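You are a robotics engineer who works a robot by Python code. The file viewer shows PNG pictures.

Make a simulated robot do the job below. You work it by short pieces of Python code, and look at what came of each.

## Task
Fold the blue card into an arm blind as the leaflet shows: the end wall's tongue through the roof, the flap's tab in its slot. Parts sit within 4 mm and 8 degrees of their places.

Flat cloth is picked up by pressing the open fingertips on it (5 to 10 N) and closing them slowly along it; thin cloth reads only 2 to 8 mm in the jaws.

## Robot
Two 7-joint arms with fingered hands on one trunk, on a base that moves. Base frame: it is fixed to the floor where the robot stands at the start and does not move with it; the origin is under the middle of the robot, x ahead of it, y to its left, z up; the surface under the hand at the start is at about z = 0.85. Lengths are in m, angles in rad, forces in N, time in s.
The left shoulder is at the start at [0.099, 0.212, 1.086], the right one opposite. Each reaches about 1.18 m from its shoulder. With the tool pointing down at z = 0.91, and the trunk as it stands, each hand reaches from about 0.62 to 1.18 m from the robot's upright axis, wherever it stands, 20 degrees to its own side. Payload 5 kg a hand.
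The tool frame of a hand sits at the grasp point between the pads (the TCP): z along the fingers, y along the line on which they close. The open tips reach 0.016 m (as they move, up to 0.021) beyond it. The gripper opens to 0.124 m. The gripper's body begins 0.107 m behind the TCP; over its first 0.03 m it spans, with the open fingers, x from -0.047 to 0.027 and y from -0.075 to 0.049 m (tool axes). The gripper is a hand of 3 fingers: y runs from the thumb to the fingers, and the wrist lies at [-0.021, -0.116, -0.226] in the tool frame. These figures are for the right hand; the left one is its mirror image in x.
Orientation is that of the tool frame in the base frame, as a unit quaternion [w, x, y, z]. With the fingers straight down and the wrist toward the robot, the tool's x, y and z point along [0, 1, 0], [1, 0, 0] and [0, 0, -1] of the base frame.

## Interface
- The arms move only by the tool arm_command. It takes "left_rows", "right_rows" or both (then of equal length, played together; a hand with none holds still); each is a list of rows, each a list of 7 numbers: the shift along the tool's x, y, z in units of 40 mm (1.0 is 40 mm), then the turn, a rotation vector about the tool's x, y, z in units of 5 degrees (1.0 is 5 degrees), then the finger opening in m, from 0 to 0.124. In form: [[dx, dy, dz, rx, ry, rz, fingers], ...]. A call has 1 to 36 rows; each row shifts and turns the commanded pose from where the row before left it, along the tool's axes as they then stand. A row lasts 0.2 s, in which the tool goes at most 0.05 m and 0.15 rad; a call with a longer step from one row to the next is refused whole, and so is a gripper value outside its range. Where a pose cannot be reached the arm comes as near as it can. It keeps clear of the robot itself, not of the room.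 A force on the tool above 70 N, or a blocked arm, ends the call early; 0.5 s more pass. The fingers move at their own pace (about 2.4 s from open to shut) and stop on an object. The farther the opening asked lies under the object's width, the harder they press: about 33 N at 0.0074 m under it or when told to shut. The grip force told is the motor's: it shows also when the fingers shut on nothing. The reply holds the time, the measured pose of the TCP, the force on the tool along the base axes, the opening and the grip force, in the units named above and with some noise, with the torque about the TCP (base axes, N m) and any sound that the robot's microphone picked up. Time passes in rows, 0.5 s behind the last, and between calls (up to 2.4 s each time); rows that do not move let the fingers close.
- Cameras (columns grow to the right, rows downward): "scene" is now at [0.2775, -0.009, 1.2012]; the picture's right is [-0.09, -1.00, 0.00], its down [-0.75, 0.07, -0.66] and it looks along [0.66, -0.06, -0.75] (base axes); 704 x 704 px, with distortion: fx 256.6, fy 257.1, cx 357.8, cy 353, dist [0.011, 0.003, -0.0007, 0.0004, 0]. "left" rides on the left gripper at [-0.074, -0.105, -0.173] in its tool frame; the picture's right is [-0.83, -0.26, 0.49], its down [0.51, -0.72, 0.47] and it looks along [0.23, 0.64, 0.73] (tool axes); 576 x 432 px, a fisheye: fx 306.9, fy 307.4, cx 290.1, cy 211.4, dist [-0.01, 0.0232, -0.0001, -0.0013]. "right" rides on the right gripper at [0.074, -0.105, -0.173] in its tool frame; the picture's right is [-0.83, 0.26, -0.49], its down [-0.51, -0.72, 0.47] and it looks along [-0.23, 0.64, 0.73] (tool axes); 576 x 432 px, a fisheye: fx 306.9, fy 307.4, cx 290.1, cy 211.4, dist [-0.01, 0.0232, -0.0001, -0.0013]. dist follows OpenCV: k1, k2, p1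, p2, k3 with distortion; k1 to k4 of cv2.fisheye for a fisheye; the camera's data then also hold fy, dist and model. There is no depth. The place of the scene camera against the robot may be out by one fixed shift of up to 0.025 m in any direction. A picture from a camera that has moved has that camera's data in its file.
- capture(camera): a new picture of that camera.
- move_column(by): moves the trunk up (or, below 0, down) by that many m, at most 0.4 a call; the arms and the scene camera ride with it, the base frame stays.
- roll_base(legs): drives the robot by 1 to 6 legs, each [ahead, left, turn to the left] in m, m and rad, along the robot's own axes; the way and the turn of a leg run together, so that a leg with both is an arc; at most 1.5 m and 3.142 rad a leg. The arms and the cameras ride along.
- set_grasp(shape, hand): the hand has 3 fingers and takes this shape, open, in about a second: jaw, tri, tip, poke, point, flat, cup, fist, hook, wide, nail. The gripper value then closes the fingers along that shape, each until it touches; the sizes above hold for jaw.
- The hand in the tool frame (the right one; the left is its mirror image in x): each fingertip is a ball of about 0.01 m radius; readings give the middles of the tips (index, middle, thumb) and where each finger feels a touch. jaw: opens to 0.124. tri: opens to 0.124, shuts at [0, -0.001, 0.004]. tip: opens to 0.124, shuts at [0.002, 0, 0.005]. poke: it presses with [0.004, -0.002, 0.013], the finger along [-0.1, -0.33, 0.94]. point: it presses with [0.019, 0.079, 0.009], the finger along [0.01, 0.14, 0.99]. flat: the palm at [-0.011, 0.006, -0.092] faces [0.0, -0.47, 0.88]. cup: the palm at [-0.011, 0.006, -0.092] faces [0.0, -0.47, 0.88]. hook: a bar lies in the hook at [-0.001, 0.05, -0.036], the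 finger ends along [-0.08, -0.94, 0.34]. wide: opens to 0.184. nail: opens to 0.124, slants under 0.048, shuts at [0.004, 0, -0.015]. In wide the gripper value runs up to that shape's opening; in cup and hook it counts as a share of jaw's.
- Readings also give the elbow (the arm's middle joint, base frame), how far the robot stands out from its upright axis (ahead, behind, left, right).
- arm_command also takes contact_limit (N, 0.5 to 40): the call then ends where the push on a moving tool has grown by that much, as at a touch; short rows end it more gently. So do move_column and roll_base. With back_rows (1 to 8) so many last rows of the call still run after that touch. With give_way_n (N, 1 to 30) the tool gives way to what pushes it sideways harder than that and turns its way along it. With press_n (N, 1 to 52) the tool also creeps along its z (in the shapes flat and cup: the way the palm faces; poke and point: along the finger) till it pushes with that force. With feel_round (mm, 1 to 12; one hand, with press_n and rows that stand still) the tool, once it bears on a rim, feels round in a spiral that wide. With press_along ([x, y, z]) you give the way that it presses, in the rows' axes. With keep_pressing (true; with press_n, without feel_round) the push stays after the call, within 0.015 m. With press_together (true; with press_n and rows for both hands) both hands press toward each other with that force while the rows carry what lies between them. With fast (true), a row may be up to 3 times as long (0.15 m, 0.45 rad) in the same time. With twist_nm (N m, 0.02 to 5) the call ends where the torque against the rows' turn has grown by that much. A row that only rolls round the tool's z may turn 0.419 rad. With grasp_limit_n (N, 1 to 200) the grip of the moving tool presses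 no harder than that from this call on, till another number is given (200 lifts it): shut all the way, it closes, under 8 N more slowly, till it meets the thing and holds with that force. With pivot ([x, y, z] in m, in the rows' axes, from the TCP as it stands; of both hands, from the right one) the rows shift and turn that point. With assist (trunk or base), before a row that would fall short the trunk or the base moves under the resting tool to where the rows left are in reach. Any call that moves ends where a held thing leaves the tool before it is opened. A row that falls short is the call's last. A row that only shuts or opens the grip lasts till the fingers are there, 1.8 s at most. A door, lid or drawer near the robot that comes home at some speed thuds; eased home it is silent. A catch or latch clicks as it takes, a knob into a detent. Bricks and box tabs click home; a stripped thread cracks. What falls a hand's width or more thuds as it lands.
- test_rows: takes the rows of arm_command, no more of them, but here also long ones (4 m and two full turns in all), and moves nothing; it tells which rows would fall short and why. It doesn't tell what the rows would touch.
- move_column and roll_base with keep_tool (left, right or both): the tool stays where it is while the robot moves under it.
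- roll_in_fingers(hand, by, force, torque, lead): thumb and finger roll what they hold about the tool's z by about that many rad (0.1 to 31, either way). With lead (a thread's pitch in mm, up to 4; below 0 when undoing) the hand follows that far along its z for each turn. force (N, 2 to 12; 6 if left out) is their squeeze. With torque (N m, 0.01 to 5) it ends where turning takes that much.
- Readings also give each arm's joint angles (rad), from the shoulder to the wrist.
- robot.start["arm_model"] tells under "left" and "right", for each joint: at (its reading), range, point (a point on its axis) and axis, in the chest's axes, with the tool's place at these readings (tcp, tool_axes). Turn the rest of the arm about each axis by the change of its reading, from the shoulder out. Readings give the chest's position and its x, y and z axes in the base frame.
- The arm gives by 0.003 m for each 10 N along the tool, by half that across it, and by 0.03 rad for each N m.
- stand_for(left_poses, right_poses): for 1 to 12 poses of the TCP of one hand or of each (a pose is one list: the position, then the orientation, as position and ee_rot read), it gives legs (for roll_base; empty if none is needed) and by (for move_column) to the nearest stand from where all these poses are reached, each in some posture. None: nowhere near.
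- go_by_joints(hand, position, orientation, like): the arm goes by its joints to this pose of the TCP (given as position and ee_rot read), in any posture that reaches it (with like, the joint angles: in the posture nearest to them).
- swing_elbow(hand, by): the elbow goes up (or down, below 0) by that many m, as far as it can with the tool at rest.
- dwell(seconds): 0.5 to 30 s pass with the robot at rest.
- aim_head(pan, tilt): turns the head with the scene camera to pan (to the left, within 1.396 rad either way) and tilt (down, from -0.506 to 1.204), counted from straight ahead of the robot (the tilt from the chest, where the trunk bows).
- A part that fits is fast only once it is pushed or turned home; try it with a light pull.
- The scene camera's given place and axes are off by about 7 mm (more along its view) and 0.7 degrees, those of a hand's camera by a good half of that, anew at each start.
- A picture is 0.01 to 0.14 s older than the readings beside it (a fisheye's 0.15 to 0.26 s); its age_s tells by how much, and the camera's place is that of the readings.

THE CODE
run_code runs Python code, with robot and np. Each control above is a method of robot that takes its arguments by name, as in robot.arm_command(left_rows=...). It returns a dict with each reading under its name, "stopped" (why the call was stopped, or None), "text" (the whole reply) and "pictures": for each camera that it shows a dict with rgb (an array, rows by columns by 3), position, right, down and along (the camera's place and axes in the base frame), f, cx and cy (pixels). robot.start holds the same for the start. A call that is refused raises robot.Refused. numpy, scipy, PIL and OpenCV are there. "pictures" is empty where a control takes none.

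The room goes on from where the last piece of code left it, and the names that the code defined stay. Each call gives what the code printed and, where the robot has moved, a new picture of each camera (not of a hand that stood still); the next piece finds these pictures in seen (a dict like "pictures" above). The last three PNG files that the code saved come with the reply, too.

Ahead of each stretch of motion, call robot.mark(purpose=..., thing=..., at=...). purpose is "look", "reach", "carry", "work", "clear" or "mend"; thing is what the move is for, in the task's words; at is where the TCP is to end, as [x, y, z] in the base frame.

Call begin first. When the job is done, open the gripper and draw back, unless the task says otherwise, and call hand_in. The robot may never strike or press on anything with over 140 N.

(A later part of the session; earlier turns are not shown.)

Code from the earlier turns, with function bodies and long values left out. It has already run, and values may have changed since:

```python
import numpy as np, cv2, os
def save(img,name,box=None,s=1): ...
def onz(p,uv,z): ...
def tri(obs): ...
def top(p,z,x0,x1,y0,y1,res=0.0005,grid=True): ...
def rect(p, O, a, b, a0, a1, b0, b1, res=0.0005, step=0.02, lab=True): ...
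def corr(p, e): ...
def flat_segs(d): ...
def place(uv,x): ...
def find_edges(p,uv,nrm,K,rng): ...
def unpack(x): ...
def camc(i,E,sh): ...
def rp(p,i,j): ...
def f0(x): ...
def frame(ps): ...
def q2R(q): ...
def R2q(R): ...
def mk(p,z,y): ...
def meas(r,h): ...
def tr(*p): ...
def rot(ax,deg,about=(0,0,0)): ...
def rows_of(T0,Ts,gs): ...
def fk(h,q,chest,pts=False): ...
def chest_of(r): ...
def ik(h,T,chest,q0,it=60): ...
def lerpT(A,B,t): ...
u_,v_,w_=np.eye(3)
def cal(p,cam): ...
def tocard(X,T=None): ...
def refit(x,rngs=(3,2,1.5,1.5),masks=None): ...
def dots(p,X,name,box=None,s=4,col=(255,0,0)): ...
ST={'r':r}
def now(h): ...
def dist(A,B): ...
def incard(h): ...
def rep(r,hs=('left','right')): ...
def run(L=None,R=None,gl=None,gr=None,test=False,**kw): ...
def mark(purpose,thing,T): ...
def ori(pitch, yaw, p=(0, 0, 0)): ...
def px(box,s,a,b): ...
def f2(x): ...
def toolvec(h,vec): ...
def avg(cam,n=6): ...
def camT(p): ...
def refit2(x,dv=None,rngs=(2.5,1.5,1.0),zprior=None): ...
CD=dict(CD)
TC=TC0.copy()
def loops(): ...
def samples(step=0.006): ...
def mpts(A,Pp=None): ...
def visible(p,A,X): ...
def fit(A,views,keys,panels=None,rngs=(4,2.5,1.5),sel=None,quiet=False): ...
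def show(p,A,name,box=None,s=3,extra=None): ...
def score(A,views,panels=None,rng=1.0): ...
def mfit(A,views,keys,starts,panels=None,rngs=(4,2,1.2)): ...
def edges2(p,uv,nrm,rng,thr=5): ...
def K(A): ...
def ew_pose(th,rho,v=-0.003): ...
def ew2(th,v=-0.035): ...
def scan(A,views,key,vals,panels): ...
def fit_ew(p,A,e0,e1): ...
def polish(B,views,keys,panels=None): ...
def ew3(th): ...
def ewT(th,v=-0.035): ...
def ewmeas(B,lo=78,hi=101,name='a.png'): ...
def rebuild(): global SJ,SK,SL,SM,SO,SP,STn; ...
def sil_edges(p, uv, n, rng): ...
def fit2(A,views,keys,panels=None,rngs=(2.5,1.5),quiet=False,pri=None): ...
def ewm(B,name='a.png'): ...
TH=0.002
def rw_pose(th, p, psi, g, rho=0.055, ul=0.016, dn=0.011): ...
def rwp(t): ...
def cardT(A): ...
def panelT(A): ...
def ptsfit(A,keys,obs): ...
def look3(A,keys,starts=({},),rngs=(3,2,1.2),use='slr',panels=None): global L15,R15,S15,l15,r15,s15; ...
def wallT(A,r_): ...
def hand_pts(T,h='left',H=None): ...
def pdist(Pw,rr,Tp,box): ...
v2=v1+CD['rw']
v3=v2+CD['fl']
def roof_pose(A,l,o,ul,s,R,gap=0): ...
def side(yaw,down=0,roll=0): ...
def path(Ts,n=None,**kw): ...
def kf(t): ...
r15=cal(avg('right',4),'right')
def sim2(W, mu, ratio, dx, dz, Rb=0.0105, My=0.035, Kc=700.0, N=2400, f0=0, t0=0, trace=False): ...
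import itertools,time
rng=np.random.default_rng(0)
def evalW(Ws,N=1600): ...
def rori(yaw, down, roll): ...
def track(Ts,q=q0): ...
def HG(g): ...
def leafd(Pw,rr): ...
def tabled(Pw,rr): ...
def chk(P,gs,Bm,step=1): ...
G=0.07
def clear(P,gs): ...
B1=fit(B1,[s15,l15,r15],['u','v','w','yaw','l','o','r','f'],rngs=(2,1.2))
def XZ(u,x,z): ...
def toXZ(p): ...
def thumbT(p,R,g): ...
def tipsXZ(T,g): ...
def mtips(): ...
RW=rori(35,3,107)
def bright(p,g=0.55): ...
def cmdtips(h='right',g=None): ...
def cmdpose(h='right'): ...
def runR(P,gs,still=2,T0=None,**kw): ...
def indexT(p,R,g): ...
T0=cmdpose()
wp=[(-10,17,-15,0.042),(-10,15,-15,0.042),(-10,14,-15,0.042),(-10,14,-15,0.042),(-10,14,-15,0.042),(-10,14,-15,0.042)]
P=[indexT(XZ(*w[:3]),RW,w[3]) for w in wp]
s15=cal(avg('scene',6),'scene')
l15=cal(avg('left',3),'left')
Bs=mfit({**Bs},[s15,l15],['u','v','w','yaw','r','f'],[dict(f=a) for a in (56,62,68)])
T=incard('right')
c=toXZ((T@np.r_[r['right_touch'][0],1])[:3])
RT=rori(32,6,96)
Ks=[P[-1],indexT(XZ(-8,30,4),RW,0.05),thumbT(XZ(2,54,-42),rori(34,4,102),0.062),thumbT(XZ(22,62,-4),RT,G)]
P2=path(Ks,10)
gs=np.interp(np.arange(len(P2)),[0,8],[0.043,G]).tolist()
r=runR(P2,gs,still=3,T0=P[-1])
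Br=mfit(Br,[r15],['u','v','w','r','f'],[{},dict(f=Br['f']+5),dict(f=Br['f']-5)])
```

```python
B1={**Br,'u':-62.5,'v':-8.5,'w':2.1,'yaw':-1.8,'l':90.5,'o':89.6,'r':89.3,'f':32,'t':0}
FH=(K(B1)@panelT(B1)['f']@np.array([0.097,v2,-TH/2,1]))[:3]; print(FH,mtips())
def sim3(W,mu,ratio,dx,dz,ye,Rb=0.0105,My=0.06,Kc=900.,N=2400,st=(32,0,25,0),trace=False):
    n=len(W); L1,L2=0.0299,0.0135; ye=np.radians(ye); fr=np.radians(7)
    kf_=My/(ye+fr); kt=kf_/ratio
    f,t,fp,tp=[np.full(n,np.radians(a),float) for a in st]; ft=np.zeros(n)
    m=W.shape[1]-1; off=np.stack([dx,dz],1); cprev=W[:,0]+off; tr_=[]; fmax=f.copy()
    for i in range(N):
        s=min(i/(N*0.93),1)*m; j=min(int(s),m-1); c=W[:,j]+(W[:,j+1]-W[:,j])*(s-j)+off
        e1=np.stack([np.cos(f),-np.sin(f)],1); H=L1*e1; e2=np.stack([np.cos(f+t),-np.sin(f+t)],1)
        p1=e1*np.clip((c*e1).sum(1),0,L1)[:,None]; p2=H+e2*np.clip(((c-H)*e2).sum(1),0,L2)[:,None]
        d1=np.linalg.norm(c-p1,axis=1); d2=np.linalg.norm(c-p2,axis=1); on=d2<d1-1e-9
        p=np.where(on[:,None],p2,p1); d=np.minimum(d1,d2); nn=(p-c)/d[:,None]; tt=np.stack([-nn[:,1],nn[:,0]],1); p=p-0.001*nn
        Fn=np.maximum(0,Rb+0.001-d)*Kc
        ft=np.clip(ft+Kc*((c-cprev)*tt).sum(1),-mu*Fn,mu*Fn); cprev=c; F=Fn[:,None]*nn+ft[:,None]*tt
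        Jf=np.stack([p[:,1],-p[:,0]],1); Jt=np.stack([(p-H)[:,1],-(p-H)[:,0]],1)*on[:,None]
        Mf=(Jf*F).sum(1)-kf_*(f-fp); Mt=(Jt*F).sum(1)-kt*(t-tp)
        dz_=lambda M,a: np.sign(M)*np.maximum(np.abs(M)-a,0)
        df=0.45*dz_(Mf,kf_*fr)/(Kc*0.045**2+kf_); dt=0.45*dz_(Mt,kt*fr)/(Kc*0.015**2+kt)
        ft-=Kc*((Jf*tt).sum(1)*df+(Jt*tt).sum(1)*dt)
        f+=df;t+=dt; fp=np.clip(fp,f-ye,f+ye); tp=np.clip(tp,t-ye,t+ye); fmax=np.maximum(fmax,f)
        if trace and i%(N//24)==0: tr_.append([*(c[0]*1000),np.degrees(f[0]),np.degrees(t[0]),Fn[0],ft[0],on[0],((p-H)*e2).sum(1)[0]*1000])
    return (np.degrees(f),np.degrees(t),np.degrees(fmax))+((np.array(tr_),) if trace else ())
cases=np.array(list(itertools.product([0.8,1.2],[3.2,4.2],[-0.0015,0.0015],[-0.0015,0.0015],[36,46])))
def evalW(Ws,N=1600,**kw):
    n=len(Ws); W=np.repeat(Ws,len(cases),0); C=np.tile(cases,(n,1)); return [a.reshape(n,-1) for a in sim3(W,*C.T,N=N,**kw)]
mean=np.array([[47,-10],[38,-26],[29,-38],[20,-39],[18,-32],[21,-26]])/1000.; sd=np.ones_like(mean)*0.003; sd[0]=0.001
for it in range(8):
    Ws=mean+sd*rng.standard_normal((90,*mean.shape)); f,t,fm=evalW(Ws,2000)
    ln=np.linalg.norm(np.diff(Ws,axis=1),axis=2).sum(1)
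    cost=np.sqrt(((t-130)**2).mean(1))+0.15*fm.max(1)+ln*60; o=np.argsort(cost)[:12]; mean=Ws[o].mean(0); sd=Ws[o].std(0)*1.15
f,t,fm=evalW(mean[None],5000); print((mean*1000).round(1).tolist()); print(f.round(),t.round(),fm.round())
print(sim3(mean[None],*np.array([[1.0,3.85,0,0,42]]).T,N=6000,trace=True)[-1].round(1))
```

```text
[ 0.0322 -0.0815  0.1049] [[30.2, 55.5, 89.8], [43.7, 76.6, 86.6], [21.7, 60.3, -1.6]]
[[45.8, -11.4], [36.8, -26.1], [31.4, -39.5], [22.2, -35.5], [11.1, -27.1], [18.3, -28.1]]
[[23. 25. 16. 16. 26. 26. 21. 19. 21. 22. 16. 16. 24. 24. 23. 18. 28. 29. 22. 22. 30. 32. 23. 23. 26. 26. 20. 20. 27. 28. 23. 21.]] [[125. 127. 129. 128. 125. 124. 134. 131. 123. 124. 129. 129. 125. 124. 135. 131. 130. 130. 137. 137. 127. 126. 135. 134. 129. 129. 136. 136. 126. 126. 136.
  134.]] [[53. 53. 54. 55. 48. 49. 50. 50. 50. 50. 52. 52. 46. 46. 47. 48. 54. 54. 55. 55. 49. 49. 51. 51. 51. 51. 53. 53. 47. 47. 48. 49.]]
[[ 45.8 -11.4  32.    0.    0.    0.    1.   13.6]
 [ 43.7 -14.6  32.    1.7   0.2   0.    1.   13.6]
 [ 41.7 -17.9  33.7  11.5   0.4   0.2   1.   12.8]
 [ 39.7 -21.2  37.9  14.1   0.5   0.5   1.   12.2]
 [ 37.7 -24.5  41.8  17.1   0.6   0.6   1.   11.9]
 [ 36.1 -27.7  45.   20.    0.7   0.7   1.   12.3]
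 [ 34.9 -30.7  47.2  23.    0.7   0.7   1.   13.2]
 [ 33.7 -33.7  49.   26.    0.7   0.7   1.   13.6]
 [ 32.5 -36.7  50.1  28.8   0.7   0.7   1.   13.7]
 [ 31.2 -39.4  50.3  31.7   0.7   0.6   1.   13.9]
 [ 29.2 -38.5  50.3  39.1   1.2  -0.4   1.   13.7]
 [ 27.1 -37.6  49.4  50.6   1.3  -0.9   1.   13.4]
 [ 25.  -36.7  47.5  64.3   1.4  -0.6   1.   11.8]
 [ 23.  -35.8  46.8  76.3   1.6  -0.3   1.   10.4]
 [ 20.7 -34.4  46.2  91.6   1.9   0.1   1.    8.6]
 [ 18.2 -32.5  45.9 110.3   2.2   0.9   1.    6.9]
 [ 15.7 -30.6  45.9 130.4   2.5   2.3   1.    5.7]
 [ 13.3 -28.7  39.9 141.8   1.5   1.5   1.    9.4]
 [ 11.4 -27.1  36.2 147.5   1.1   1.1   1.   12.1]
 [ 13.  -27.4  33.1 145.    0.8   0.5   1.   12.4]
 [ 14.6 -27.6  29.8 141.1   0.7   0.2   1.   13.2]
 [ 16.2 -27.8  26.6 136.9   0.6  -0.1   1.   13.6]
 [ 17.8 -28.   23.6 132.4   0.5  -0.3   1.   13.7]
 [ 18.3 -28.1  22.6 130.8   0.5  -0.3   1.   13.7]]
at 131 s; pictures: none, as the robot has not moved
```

```python
T0=cmdpose(); print(tipsXZ(T0,G))
wp=[(54,-4),(47.5,-9.5),(43,-16.5),(38.5,-24),(35,-31),(32.5,-37),(31,-39.5)]
P=[thumbT(XZ(23,*w),RT,G) for w in wp]
mark('work','tab of the blue card',P[-1])
r=runR(P,G,still=2,T0=T0)
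def looktab(starts,Bm=None,box=(150,230,350,432)):
    global s15,l15,r15
    Bm=B1 if Bm is None else Bm
    r15=cal(avg('right',4),'right'); s15=cal(avg('scene',6),'scene')
    Bq=mfit(Bm,[r15],['u','v','w','r','f','t'],starts,rngs=(3,2,1.2))
    show({**r15,'rgb':bright(r15)},Bq,'r.png',box=box,s=5); save(bright(r15),'r0.png',box=box,s=5); save(bright(s15),'s.png',box=(380,340,470,430),s=9)
    if ST['r'].get('right_touch'): print('touch',[toXZ((incard('right')@np.r_[t,1])[:3]).round(1) for t in ST['r']['right_touch'] if t is not None])
    return Bq
Bq=looktab([dict(f=a,t=b) for a in (44,52,60) for b in (10,30,50)])
```

```text
[[31.5, 55.3, 89.1], [44.8, 76.4, 86.2], [22.7, 61.8, -1.6]]
t 132.6 stopped: None
right p [  24.6 -115.7  110.7] z [ 0.846  0.521 -0.116] y [ 0.151 -0.025  0.988] F [ 0.3 -1.5 -0.9] M [-0.05  0.   -0.01] gap 0.0704 grip 0.1
   tips [[30.6, -106.5, 155.9], [43.8, -128.2, 152.8], [21.3, -114.4, 64.6]] q [0.794, 0.483, -0.211, 2.115, -2.859, 0.007, -2.716]
{'left_mean force': [0.31, 0.51, 7.86], 'left_still pressing with': 8, 'right_mean force': [-0.66, -0.97, 0.36], 'right_touch': [None, None, [0.0077, -0.0445, 0.0082]], "right joints allow a turn about the tool's z of": [0.873, -0.698]}
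XZ tips [[30.6, 25.0, 51.0], [43.8, 46.3, 47.9], [21.3, 33.3, -40.4]] left F [-0.1  0.8  7.5]
score 186
{'u': '-63.0+-0.2', 'v': '-8.8+-0.1', 'w': '1.4+-0.1', 'r': '88.6+-0.1', 'f': '53.0+-0.1', 't': '45.4+-1.6'} [217] med 0.18126728267967007
touch [array([ 20.9,  22.6, -38.4])]
at 133 s; pictures: scene, right, r.png, r0.png, s.png
```

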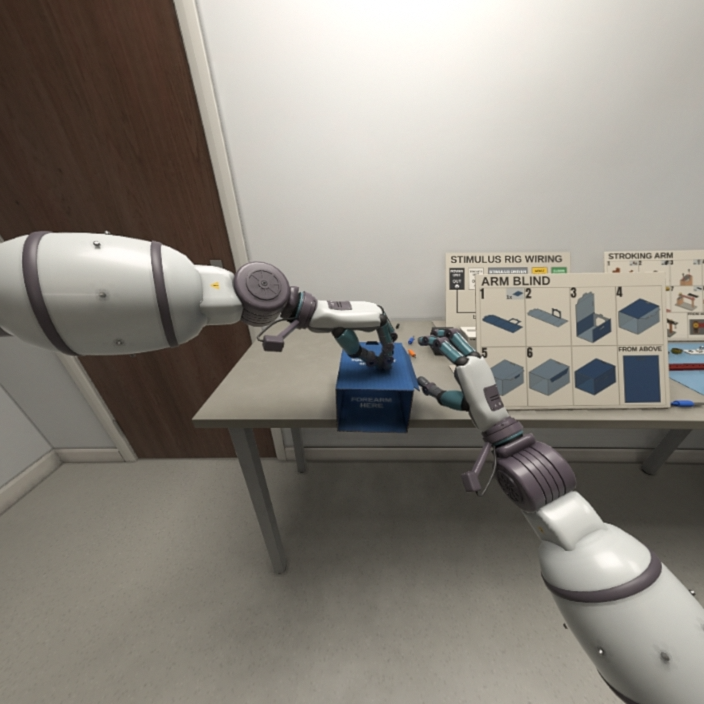

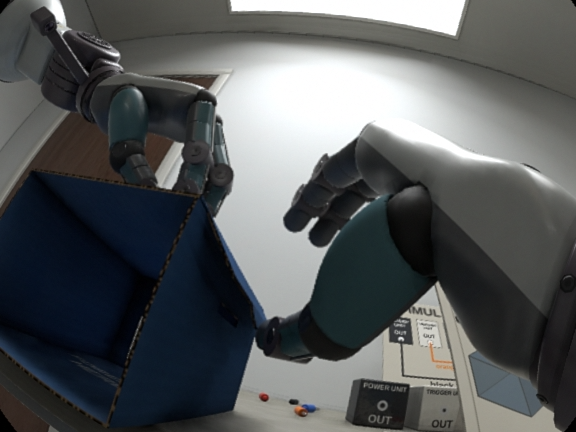

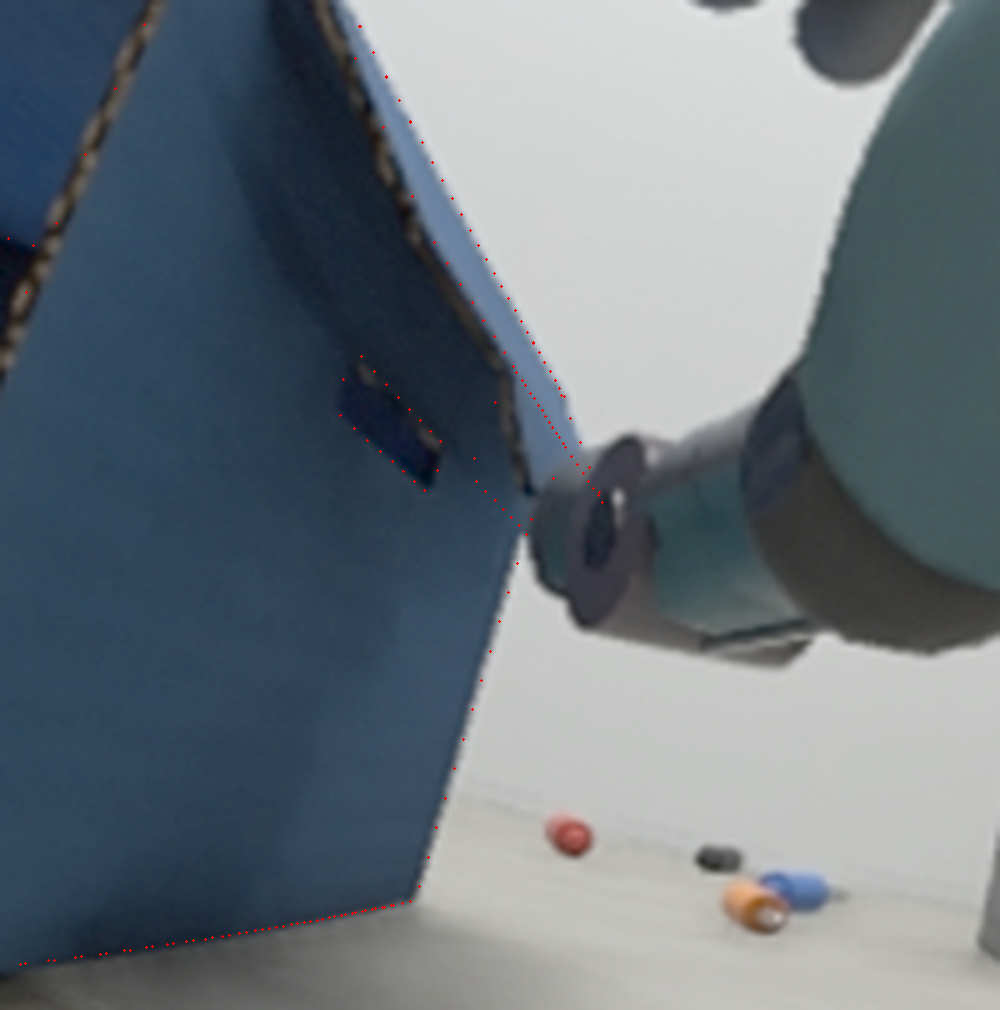

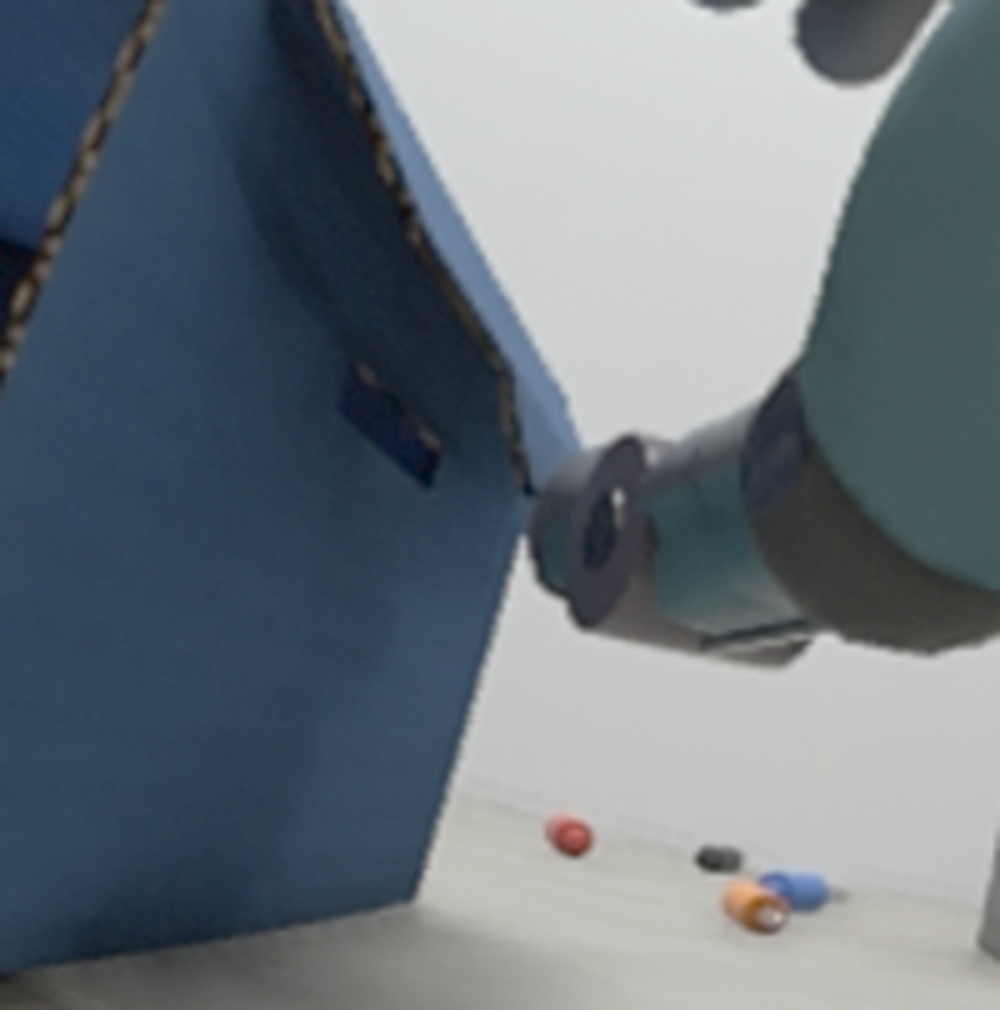

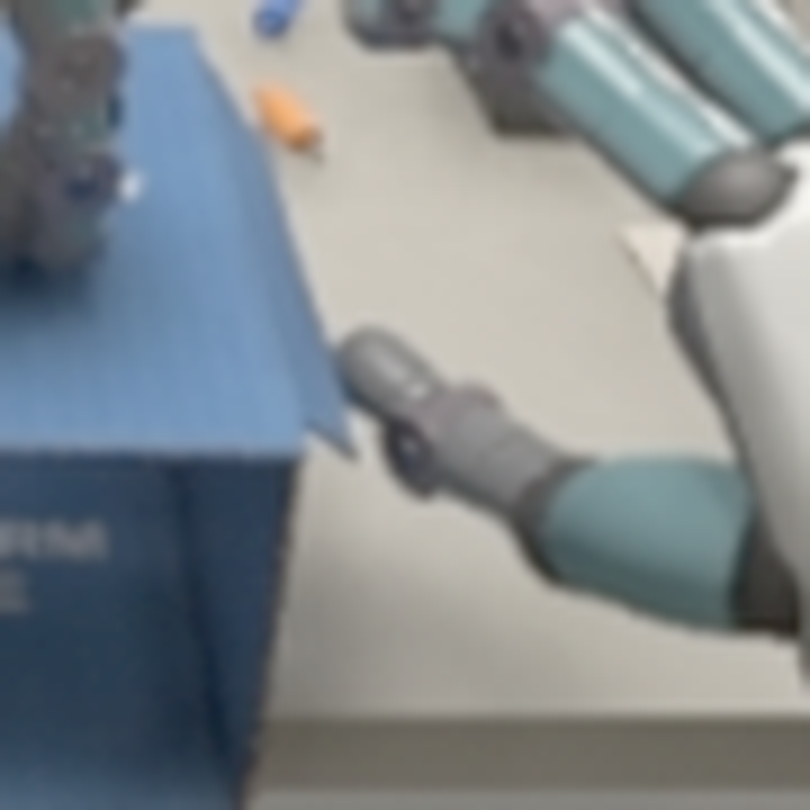

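```python
bx=(150,230,350,432); uc=CD['D']/2; print(v3-v2,uc)
Bq=ptsfit({**Bq,'t':20},['f','t'],[(r15,'f',(CD['fi1'],v3),px(bx,5,417,237)),(r15,'t',(uc-CD['tbw'],v3),px(bx,5,506,372)),(r15,'t',(uc-CD['tbw'],v3+CD['tb']),px(bx,5,529,492))])
PT=panelT(Bq); print('hinge',toXZ((K(Bq)@PT['f']@np.array([uc,v2,-TH/2,1]))[:3]),'tip',toXZ((K(Bq)@PT['t']@np.array([uc-0.01,v3+CD['tb'],-TH/2,1]))[:3]))
T0=cmdpose(); print(tipsXZ(T0,G))
W=np.array([[33.3,-40.4],[28,-39],[22.5,-36.5],[19.5,-33],[18.5,-29]])/1000
for ratio in (2.5,3,3.85):
    print(ratio); print(sim3(W[None],*np.array([[1.0,ratio,-0.0005,0.001,40]]).T,N=6000,st=(53,22,27,0),trace=True)[-1].round(1)[::3])
```

```text
0.029874300682106003 0.09671678582994563
{'f': 55.2, 't': 8.0} 2.7
hinge [31.3962  0.3633 -0.7291] tip [ 20.6676  23.7282 -37.8395]
[[32.3, 24.3, 51.1], [45.3, 45.5, 48.3], [22.5, 31.6, -39.5]]
2.5
[[ 32.8 -39.4  52.7  21.1   0.    0.3   1.   14. ]
 [ 30.  -38.6  52.5  28.2   1.6  -0.5   1.   13.8]
 [ 27.1 -37.8  52.5  39.4   1.9  -1.6   1.   13.5]
 [ 24.1 -36.5  49.6  59.5   2.3  -1.5   1.   11.4]
 [ 21.5 -35.   47.   79.4   2.5  -0.7   1.    9.9]
 [ 19.9 -33.1  44.6  95.6   2.8  -0.1   1.    8.8]
 [ 18.8 -31.1  42.4 110.4   3.    0.6   1.    8. ]
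 [ 18.2 -28.9  39.6 123.8   3.1   1.3   1.    7.5]]
3
[[ 32.8 -39.4  52.7  21.3   0.    0.2   1.   14. ]
 [ 30.  -38.6  52.4  29.3   1.4  -0.6   1.   13.8]
 [ 27.1 -37.8  52.4  41.1   1.6  -1.6   1.   13.5]
 [ 24.1 -36.5  48.6  64.1   1.9  -1.    1.   11.3]
 [ 21.5 -35.   46.9  82.    2.2  -0.4   1.    9.6]
 [ 19.9 -33.1  44.9  97.9   2.4   0.1   1.    8.2]
 [ 18.8 -31.1  42.9 113.    2.7   0.8   1.    7.3]
 [ 18.2 -28.9  40.2 127.    2.8   1.6   1.    6.6]]
3.85
[[ 32.8 -39.4  52.7  21.4   0.    0.2   1.   14. ]
 [ 30.  -38.6  52.3  30.8   1.2  -0.7   1.   13.8]
 [ 27.1 -37.8  49.8  49.5   1.2  -0.9   1.   13.5]
 [ 24.1 -36.5  47.4  68.9   1.5  -0.5   1.   11.2]
 [ 21.5 -35.   46.4  85.5   1.7  -0.1   1.    9.3]
 [ 19.9 -33.1  44.9 101.3   2.    0.3   1.    7.7]
 [ 18.8 -31.1  43.2 116.9   2.3   1.    1.    6.5]
 [ 18.2 -28.9  40.6 131.6   2.4   1.8   1.    5.7]]
at 133 s; pictures: scene
```

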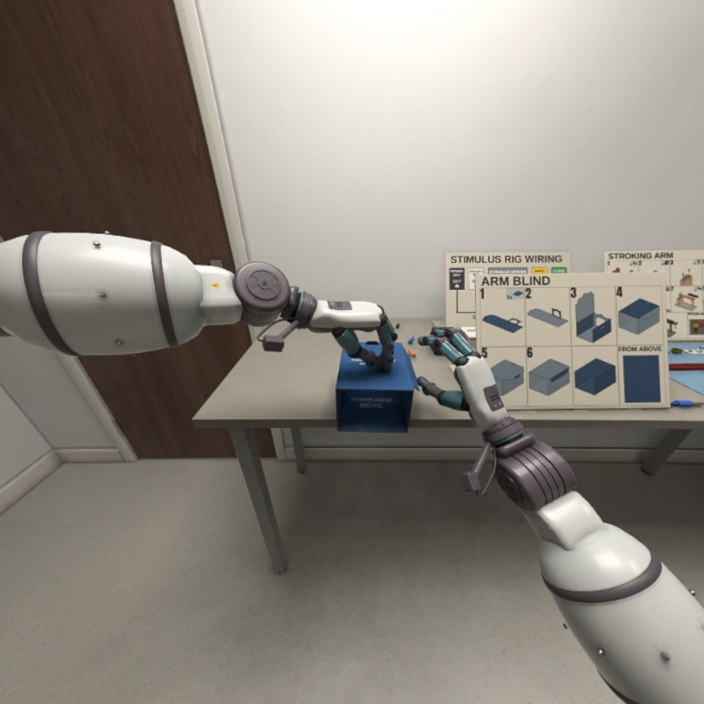

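```python
for tw in (0.022,0.019,0.018,0.017):
    Bq2=ptsfit({**Bq,'t':20},['f','t'],[(r15,'f',(CD['fi1'],v3),px(bx,5,417,237)),(r15,'t',(uc-CD['tbw'],v3),px(bx,5,506,372)),(r15,'t',(uc-tw,v3+CD['tb']),px(bx,5,529,492))])
def outline(Bm,tw=0.018):
    PT=panelT(Bm); Tc=cardT(Bm); out=[]
    for k,pts in (('f',[(CD['fi0'],v2),(CD['fi1'],v3),(CD['D']-CD['fi1'],v3),(CD['D']-CD['fi0'],v2)]),('t',[(uc-CD['tbw'],v3),(uc-tw,v3+CD['tb']),(uc+tw,v3+CD['tb']),(uc+CD['tbw'],v3)])):
        for a,b in zip(pts,pts[1:]):
            n=max(3,int(np.hypot(a[0]-b[0],a[1]-b[1])/0.003))
            for s in np.linspace(0,1,n): out.append((Tc@PT[k]@np.array([a[0]+(b[0]-a[0])*s,a[1]+(b[1]-a[1])*s,-TH/2,1]))[:3])
    return np.array(out)
Bq2=ptsfit({**Bq,'t':20},['f','t'],[(r15,'f',(CD['fi1'],v3),px(bx,5,417,237)),(r15,'t',(uc-CD['tbw'],v3),px(bx,5,506,372)),(r15,'t',(uc-0.018,v3+CD['tb']),px(bx,5,529,492))])
dots({**r15,'rgb':bright(r15)},outline(Bq2),'r.png',(190,200,300,350),8)
```

```text
{'f': 55.2, 't': 8.0} 2.7
{'f': 55.1, 't': 9.6} 1.6
{'f': 55.1, 't': 10.1} 1.2
{'f': 55.1, 't': 10.7} 0.9
{'f': 55.1, 't': 10.1} 1.2
at 133 s; pictures: r.png
```

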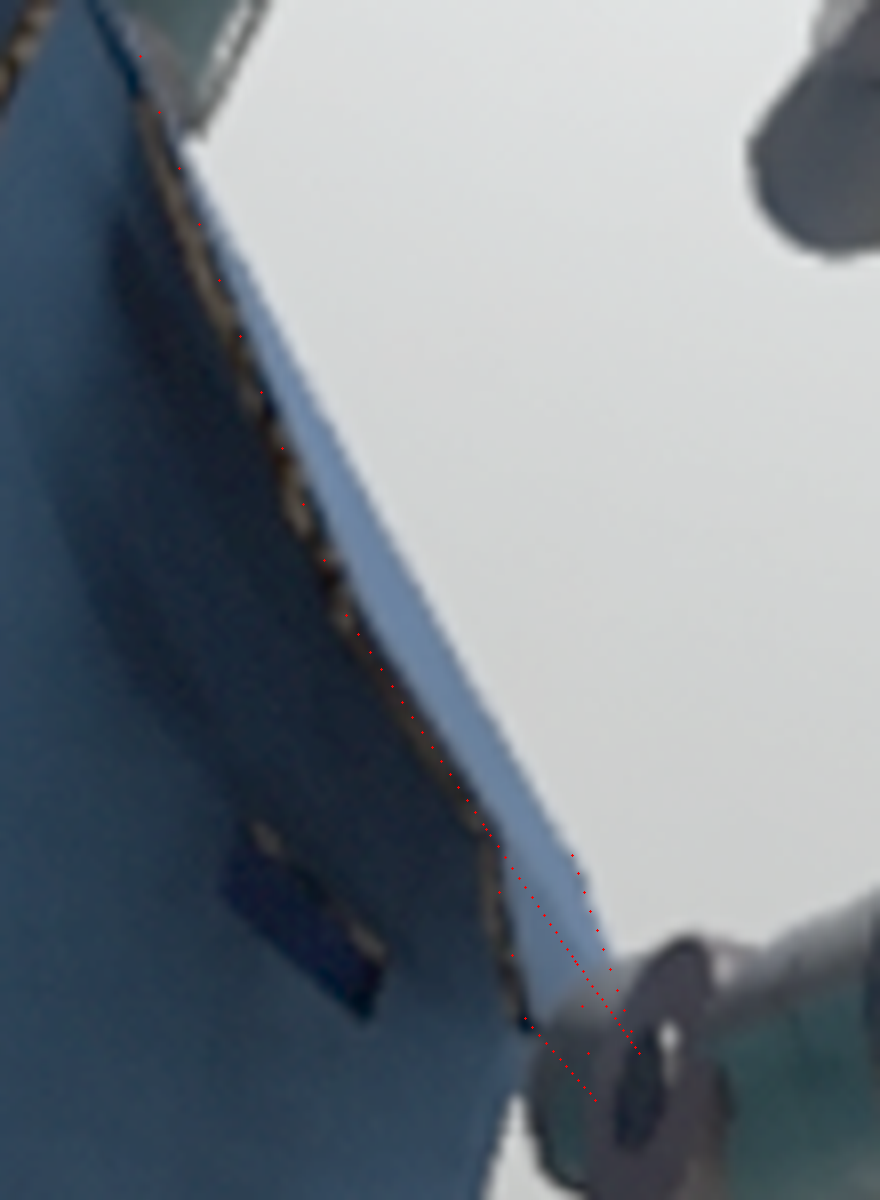

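```python
pre=np.array([(47.5,-9.5),(39,-23.5),(32.3,-38.3)])/1000
C=np.array(list(itertools.product([0.7,1.0,1.4],[1.0,1.4,1.8,2.4],[0.0],[0.0],[42])))
f,t,fm=sim3(np.repeat(pre[None],len(C),0),*C.T,N=4000,Kc=1000.); print(np.c_[C[:,:2],f,t].round(1))
cases=np.array(list(itertools.product([0.85,1.2],[1.1,1.7],[-0.0007,0.0007],[-0.001,0.001],[42])))
def full(Ws): return np.concatenate([np.repeat(pre[None],len(Ws),0),Ws],1)
mean=np.array([[31,-39.5],[27,-39],[22,-38],[18,-35],[16,-30]])/1000.; sd=np.ones_like(mean)*0.003
for it in range(9):
    Ws=mean+sd*rng.standard_normal((120,*mean.shape)); Ws[:,:,0]=np.maximum(Ws[:,:,0],0.013); f,t,fm=evalW(full(Ws),3000,Kc=1000.)
    ln=np.linalg.norm(np.diff(full(Ws),axis=1),axis=2).sum(1)
    cost=np.sqrt(((np.minimum(t,125)-125)**2).mean(1))+0.4*fm.max(1)+ln*300; o=np.argsort(cost)[:14]; mean=Ws[o].mean(0); sd=Ws[o].std(0)*1.15
    print(cost[o[0]].round(1),end=' ')
f,t,fm=evalW(full(mean[None]),8000,Kc=1000.); print((mean*1000).round(1).tolist()); print(f.round(),t.round(),fm.round(),sep='\n')
print(sim3(full(mean[None]),*np.array([[1.0,1.4,0,0,42]]).T,N=9000,Kc=1000.,trace=True)[-1].round(1))
```

```text
[[ 0.7  1.  58.1  5.9]
 [ 0.7  1.4 56.6 10.3]
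 [ 0.7  1.8 55.3 14.4]
 [ 0.7  2.4 53.3 20.1]
 [ 1.   1.  58.2  5.9]
 [ 1.   1.4 56.9 10.2]
 [ 1.   1.8 55.6 14.1]
 [ 1.   2.4 53.7 19.4]
 [ 1.4  1.  58.4  5.8]
 [ 1.4  1.4 57.1 10. ]
 [ 1.4  1.8 55.8 13.8]
 [ 1.4  2.4 54.1 18.8]]
134.7 136.1 130.9 130.4 130.0 131.7 129.3 130.1 128.5 [[31.7, -41.5], [29.9, -42.2], [20.0, -40.4], [19.9, -38.3], [18.0, -36.5]]
[[75. 75. 72. 73. 56. 70. 48. 67. 74. 75. 70. 72. 53. 64. 49. 49.]]
[[16. 13. 19. 13. 68. 30. 81. 33. 18. 14. 21. 15. 78. 40. 79. 82.]]
[[75. 75. 72. 73. 61. 70. 56. 67. 74. 75. 70. 72. 62. 64. 57. 61.]]
[[ 47.5  -9.5  32.    0.    0.    0.    1.   13.6]
 [ 44.8 -13.9  32.    0.    0.    0.    1.   13.7]
 [ 42.2 -18.3  36.7   1.6   0.5   0.2   1.   13.6]
 [ 39.5 -22.7  42.4   4.    0.7   0.6   1.   13.5]
 [ 37.3 -27.3  47.6   6.1   0.7   0.7   1.   13.6]
 [ 35.2 -31.9  52.2   8.    0.8   0.8   1.   13.7]
 [ 33.1 -36.5  55.8   9.7   0.8   0.8   1.   13.9]
 [ 32.2 -38.9  56.9  10.2   0.8   0.8   1.   14. ]
 [ 32.  -39.9  57.   10.3   0.8   0.8   1.   14.1]
 [ 31.8 -40.9  57.   10.3   0.7   0.7   1.   14.2]
 [ 31.4 -41.6  57.   10.5   0.8   0.8   1.   14.2]
 [ 30.9 -41.8  57.5  11.1   0.9   0.7   1.   14.2]
 [ 30.3 -42.   58.1  11.5   0.9   0.7   1.   14.2]
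 [ 29.1 -42.   59.1  12.8   1.3   0.4   1.   14.1]
 [ 26.  -41.5  61.1  17.9   2.3  -1.    1.   13.9]
 [ 22.9 -40.9  63.   25.1   2.6  -2.4   1.   13.6]
 [ 20.  -40.3  67.   26.5   2.4  -2.4   1.   12.3]
 [ 20.  -39.7  67.   26.5   2.5  -2.5   1.   11.6]
 [ 19.9 -39.   67.   26.5   2.6  -2.6   1.   11. ]
 [ 19.9 -38.4  67.1  26.5   2.6  -2.6   1.   10.3]
 [ 19.3 -37.8  67.8  26.5   2.7  -2.7   1.    9.5]
 [ 18.8 -37.2  68.6  26.5   2.9  -2.9   1.    8.7]
 [ 18.2 -36.7  69.4  26.5   3.   -3.    1.    7.8]
 [ 18.  -36.5  69.7  26.5   3.   -3.    1.    7.6]]
at 133 s; pictures: none, as the robot has not moved
```

```python
def tabstate(f,t,th,Mf,R=10.8,kt=0.05,cx=1.2,cz=0.55):
    fr,tr_,thr=np.radians([f,t,th]); H=29.9*np.array([np.cos(fr),-np.sin(fr)]); ph=fr+tr_; e2=np.array([np.cos(ph),-np.sin(ph)]); n=np.array([np.sin(ph),np.cos(ph)])
    d=14.0; 
    if ph-np.pi/2>thr: d-=R*(ph-np.pi/2-thr); thr=ph-np.pi/2
    p=H+d*e2+n; c=p+R*np.array([np.cos(thr),-np.sin(thr)])
    Mt=kt*np.radians(min(t,45)+7); J=np.array([[p[1],-p[0]],[(p-H)[1],-(p-H)[0]]])/1000; F=np.linalg.solve(J,[Mf,Mt])
    return c+F*np.array([cx,cz]),c,F,np.degrees(np.arctan2(F[1],-F[0])-thr),d
SS=[(55,11,11,0.047),(54,17,13,0.046),(53,26,20,0.045),(52,38,28,0.043),(51,52,35,0.042),(49,68,42,0.04),(47,84,48,0.037),(44,100,52,0.03),(41,113,54,0.02),(38,125,55,0.012)]
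for s in SS: a=tabstate(*s); print(s,a[0].round(1),a[1].round(1),a[2].round(1),round(a[3]),round(a[4],1))
T0=cmdpose(); c0=np.array(tipsXZ(T0,G)[2]); off=c0[1:]-tabstate(*SS[0])[0]; print(c0,off)
def tabT(s,dxz=(0,0)): return thumbT(XZ(c0[0],*(tabstate(*s)[0]+off+dxz)),rot(u_,s[2]-11)[:3,:3]@RT,G)
P=[tabT(s) for s in SS[1:]]; print([np.round(dist(a,b),3).tolist() for a,b in zip([T0]+P,P)])
ch=chest_of(ST['r'])
for T,s in zip(P,SS[1:]): chk([T],G,{**B1,'f':s[0],'t':s[1]})
run(R=path([T0]+P,12),gr=G,test=True)
```

```text
(55, 11, 11, 0.047) [ 32.9 -39. ] [ 34.4 -38.9] [-1.2 -0.1] -14 14.0
(54, 17, 13, 0.046) [ 30.7 -38.5] [ 33.6 -39.5] [-2.5  2. ] 26 14.0
(53, 26, 20, 0.045) [ 28.3 -39.5] [ 31.8 -41.1] [-2.9  3. ] 26 14.0
(52, 38, 28, 0.043) [ 25.3 -40.6] [ 28.9 -42.6] [-3.1  3.7] 23 14.0
(51, 52, 35, 0.042) [ 22.2 -41.4] [ 25.5 -43.3] [-2.7  3.5] 17 14.0
(49, 68, 42, 0.04) [ 19.4 -41.1] [ 22.2 -42.7] [-2.3  2.9] 10 14.0
(47, 84, 48, 0.037) [ 16.7 -39.7] [ 19.2 -41.1] [-2.1  2.6] 4 14.0
(44, 100, 52, 0.03) [ 15.  -36.9] [ 17.4 -38.3] [-2.   2.7] -1 13.6
(41, 113, 54, 0.02) [ 14.2 -33.9] [ 16.8 -35.5] [-2.2  3. ] -10 12.1
(38, 125, 55, 0.012) [ 13.7 -30.9] [ 16.9 -32.8] [-2.7  3.5] -20 10.6
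[ 22.5  31.6 -39.5] [-1.2721 -0.5337]
[[0.001, 0.045], [0.004, 0.122], [0.004, 0.14], [0.004, 0.122], [0.003, 0.122], [0.002, 0.105], [0.001, 0.07], [0.002, 0.035], [0.002, 0.017]]
0 [  26. -115.  112.] {'b': 61, 'r': 18, 'o': 35, 'f': 6, 't': -5} hand 50 leaf 93 table 54 [ 0.8  0.5 -0.2  2.1 -2.7 -0.  -2.8] 0.0 [-0.53 -0.4  -0.18]
0 [  26. -118.  110.] {'b': 59, 'r': 16, 'o': 34, 'f': 5, 't': -5} hand 58 leaf 92 table 50 [ 0.8  0.4 -0.2  2.1 -2.7 -0.1 -2.8] 0.0 [-0.54 -0.37 -0.2 ]
0 [  26. -121.  107.] {'b': 56, 'r': 13, 'o': 34, 'f': 5, 't': -6} hand 67 leaf 83 table 44 [ 0.7  0.3 -0.2  2.1 -2.7 -0.1 -2.8] 0.0 [-0.55 -0.33 -0.22]
0 [  26. -123.  104.] {'b': 52, 'r': 10, 'o': 33, 'f': 5, 't': -5} hand 68 leaf 74 table 38 [ 0.7  0.2 -0.1  2.  -2.7 -0.2 -2.8] 0.0 [-0.56 -0.3  -0.23]
0 [  26. -125.  101.] {'b': 50, 'r': 8, 'o': 32, 'f': 5, 't': -4} hand 66 leaf 66 table 34 [ 0.7  0.1 -0.1  2.  -2.7 -0.2 -2.7] 0.0 [-0.57 -0.26 -0.23]
0 [  26. -126.  100.] {'b': 49, 'r': 5, 'o': 29, 'f': 5, 't': -4} hand 63 leaf 60 table 31 [ 0.7  0.1 -0.1  2.  -2.6 -0.2 -2.7] 0.0 [-0.57 -0.23 -0.24]
0 [  26. -127.  101.] {'b': 48, 'r': 3, 'o': 26, 'f': 4, 't': -4} hand 60 leaf 57 table 30 [ 0.7  0.  -0.1  2.  -2.6 -0.2 -2.7] 0.0 [-0.57 -0.21 -0.24]
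0 [  26. -127.  103.] {'b': 49, 'r': 3, 'o': 23, 'f': 4, 't': -4} hand 58 leaf 56 table 32 [ 0.7 -0.  -0.1  2.  -2.6 -0.2 -2.7] 0.0 [-0.57 -0.19 -0.24]
0 [  26. -127.  105.] {'b': 50, 'r': 2, 'o': 20, 'f': 3, 't': -4} hand 56 leaf 56 table 34 [ 0.7 -0.  -0.1  2.  -2.6 -0.2 -2.7] 0.0 [-0.57 -0.19 -0.24]
['every row is in reach']
at 133 s; pictures: scene
```

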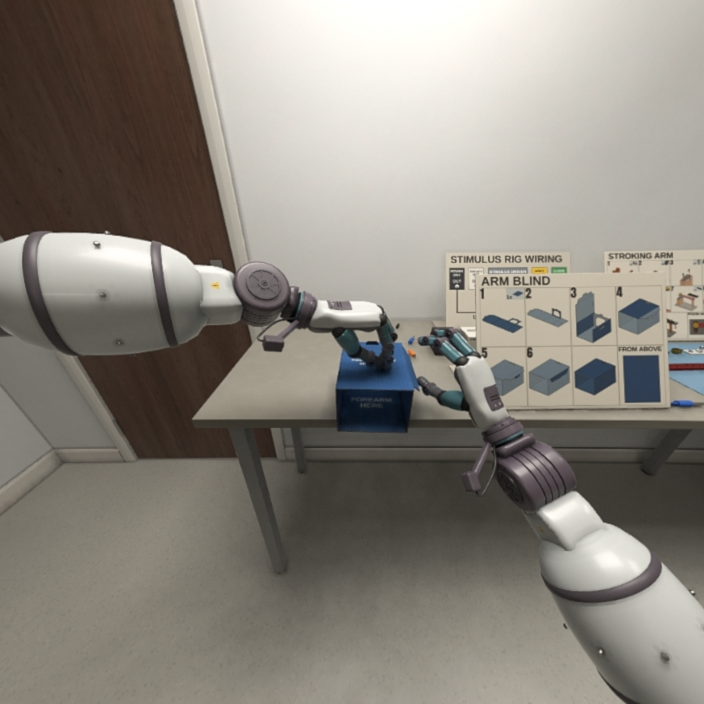

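```python
TL=incard('left')
mark('work','roof of the blue card, held down',TL)
r=run(L=[TL]*3,gl=0.0,press_n=12,press_along=toolvec('left',-w_),keep_pressing=True)
def sint(x): return tuple(np.interp(x,np.arange(len(SS)),np.array(SS)[:,j]) for j in range(4))
xs=[0.5,1,1.5,2,2.5,3,3.5,4]
P=[tabT(sint(x)) for x in xs]
mark('work','tab of the blue card',P[-1])
r=runR(P,G,still=2,T0=T0); CMD=P[-1]
Bq=looktab([dict(f=a,t=b) for a in (46,52,60) for b in (20,40,60)],box=(170,220,350,400))
```

```text
t 133.4 stopped: None
left p [  5.7 -21.5 120.6] z [ 0.181 -0.439 -0.88 ] y [ 0.159 -0.87   0.466] F [-1.2  0.7 11.2] M [-0.02  0.03  0.03] gap 0.0 grip 8.2
   tips [[-1.2, -33.2, 118.3], [22.2, -24.9, 119.9], [6.0, -20.2, 118.6]] q [2.461, 0.792, -1.845, 1.866, -0.752, 0.394, 2.3]
{'left_mean force': [-0.27, 1.41, 9.8], 'left_still pressing with': 12, 'left_touch': [None, None, [-0.0012, -0.0012, 0.0081]], 'right_mean force': [-0.33, -1.24, -0.17], 'right_touch': [None, None, [0.0078, -0.0433, 0.0085]], "left joints allow a turn about the tool's z of": [6.283, -0.524]}
t 136.4 stopped: None
right p [  25.4 -123.4  103.7] z [0.841 0.527 0.119] y [ 0.145 -0.433  0.89 ] F [-0.9 -0.4 -0.9] M [-0.01 -0.   -0.02] gap 0.0694 grip 0.1
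   tips [[31.0, -133.8, 148.7], [44.5, -152.1, 137.1], [21.2, -101.0, 62.6]] q [0.716, 0.211, -0.127, 2.047, -2.721, -0.161, -2.723]
{'left_mean force': [-0.01, 1.78, 11.7], 'left_still pressing with': 12, 'left_touch': [None, None, [-0.0014, -0.0005, 0.009]], 'right_mean force': [-0.08, -0.79, -0.32], 'right_touch': [None, None, [0.0073, -0.0396, 0.0056]], "right joints allow a turn about the tool's z of": [0.698, -0.698]}
XZ tips [[31.0, 52.3, 43.8], [44.5, 70.2, 32.1], [21.2, 19.9, -42.3]] left F [-1.5  2.2 11. ]
score 76
{'u': '-60.1+-0.3', 'v': '-7.1+-0.1', 'w': '2.6+-0.1', 'r': '89.0+-0.1', 'f': '43.2+-0.3', 't': '75.4+-1.6'} [91] med 0.1836463476504414
touch [array([ 20.6,  16.9, -32.6])]
at 137 s; pictures: scene, right, r.png, r0.png, s.png
```

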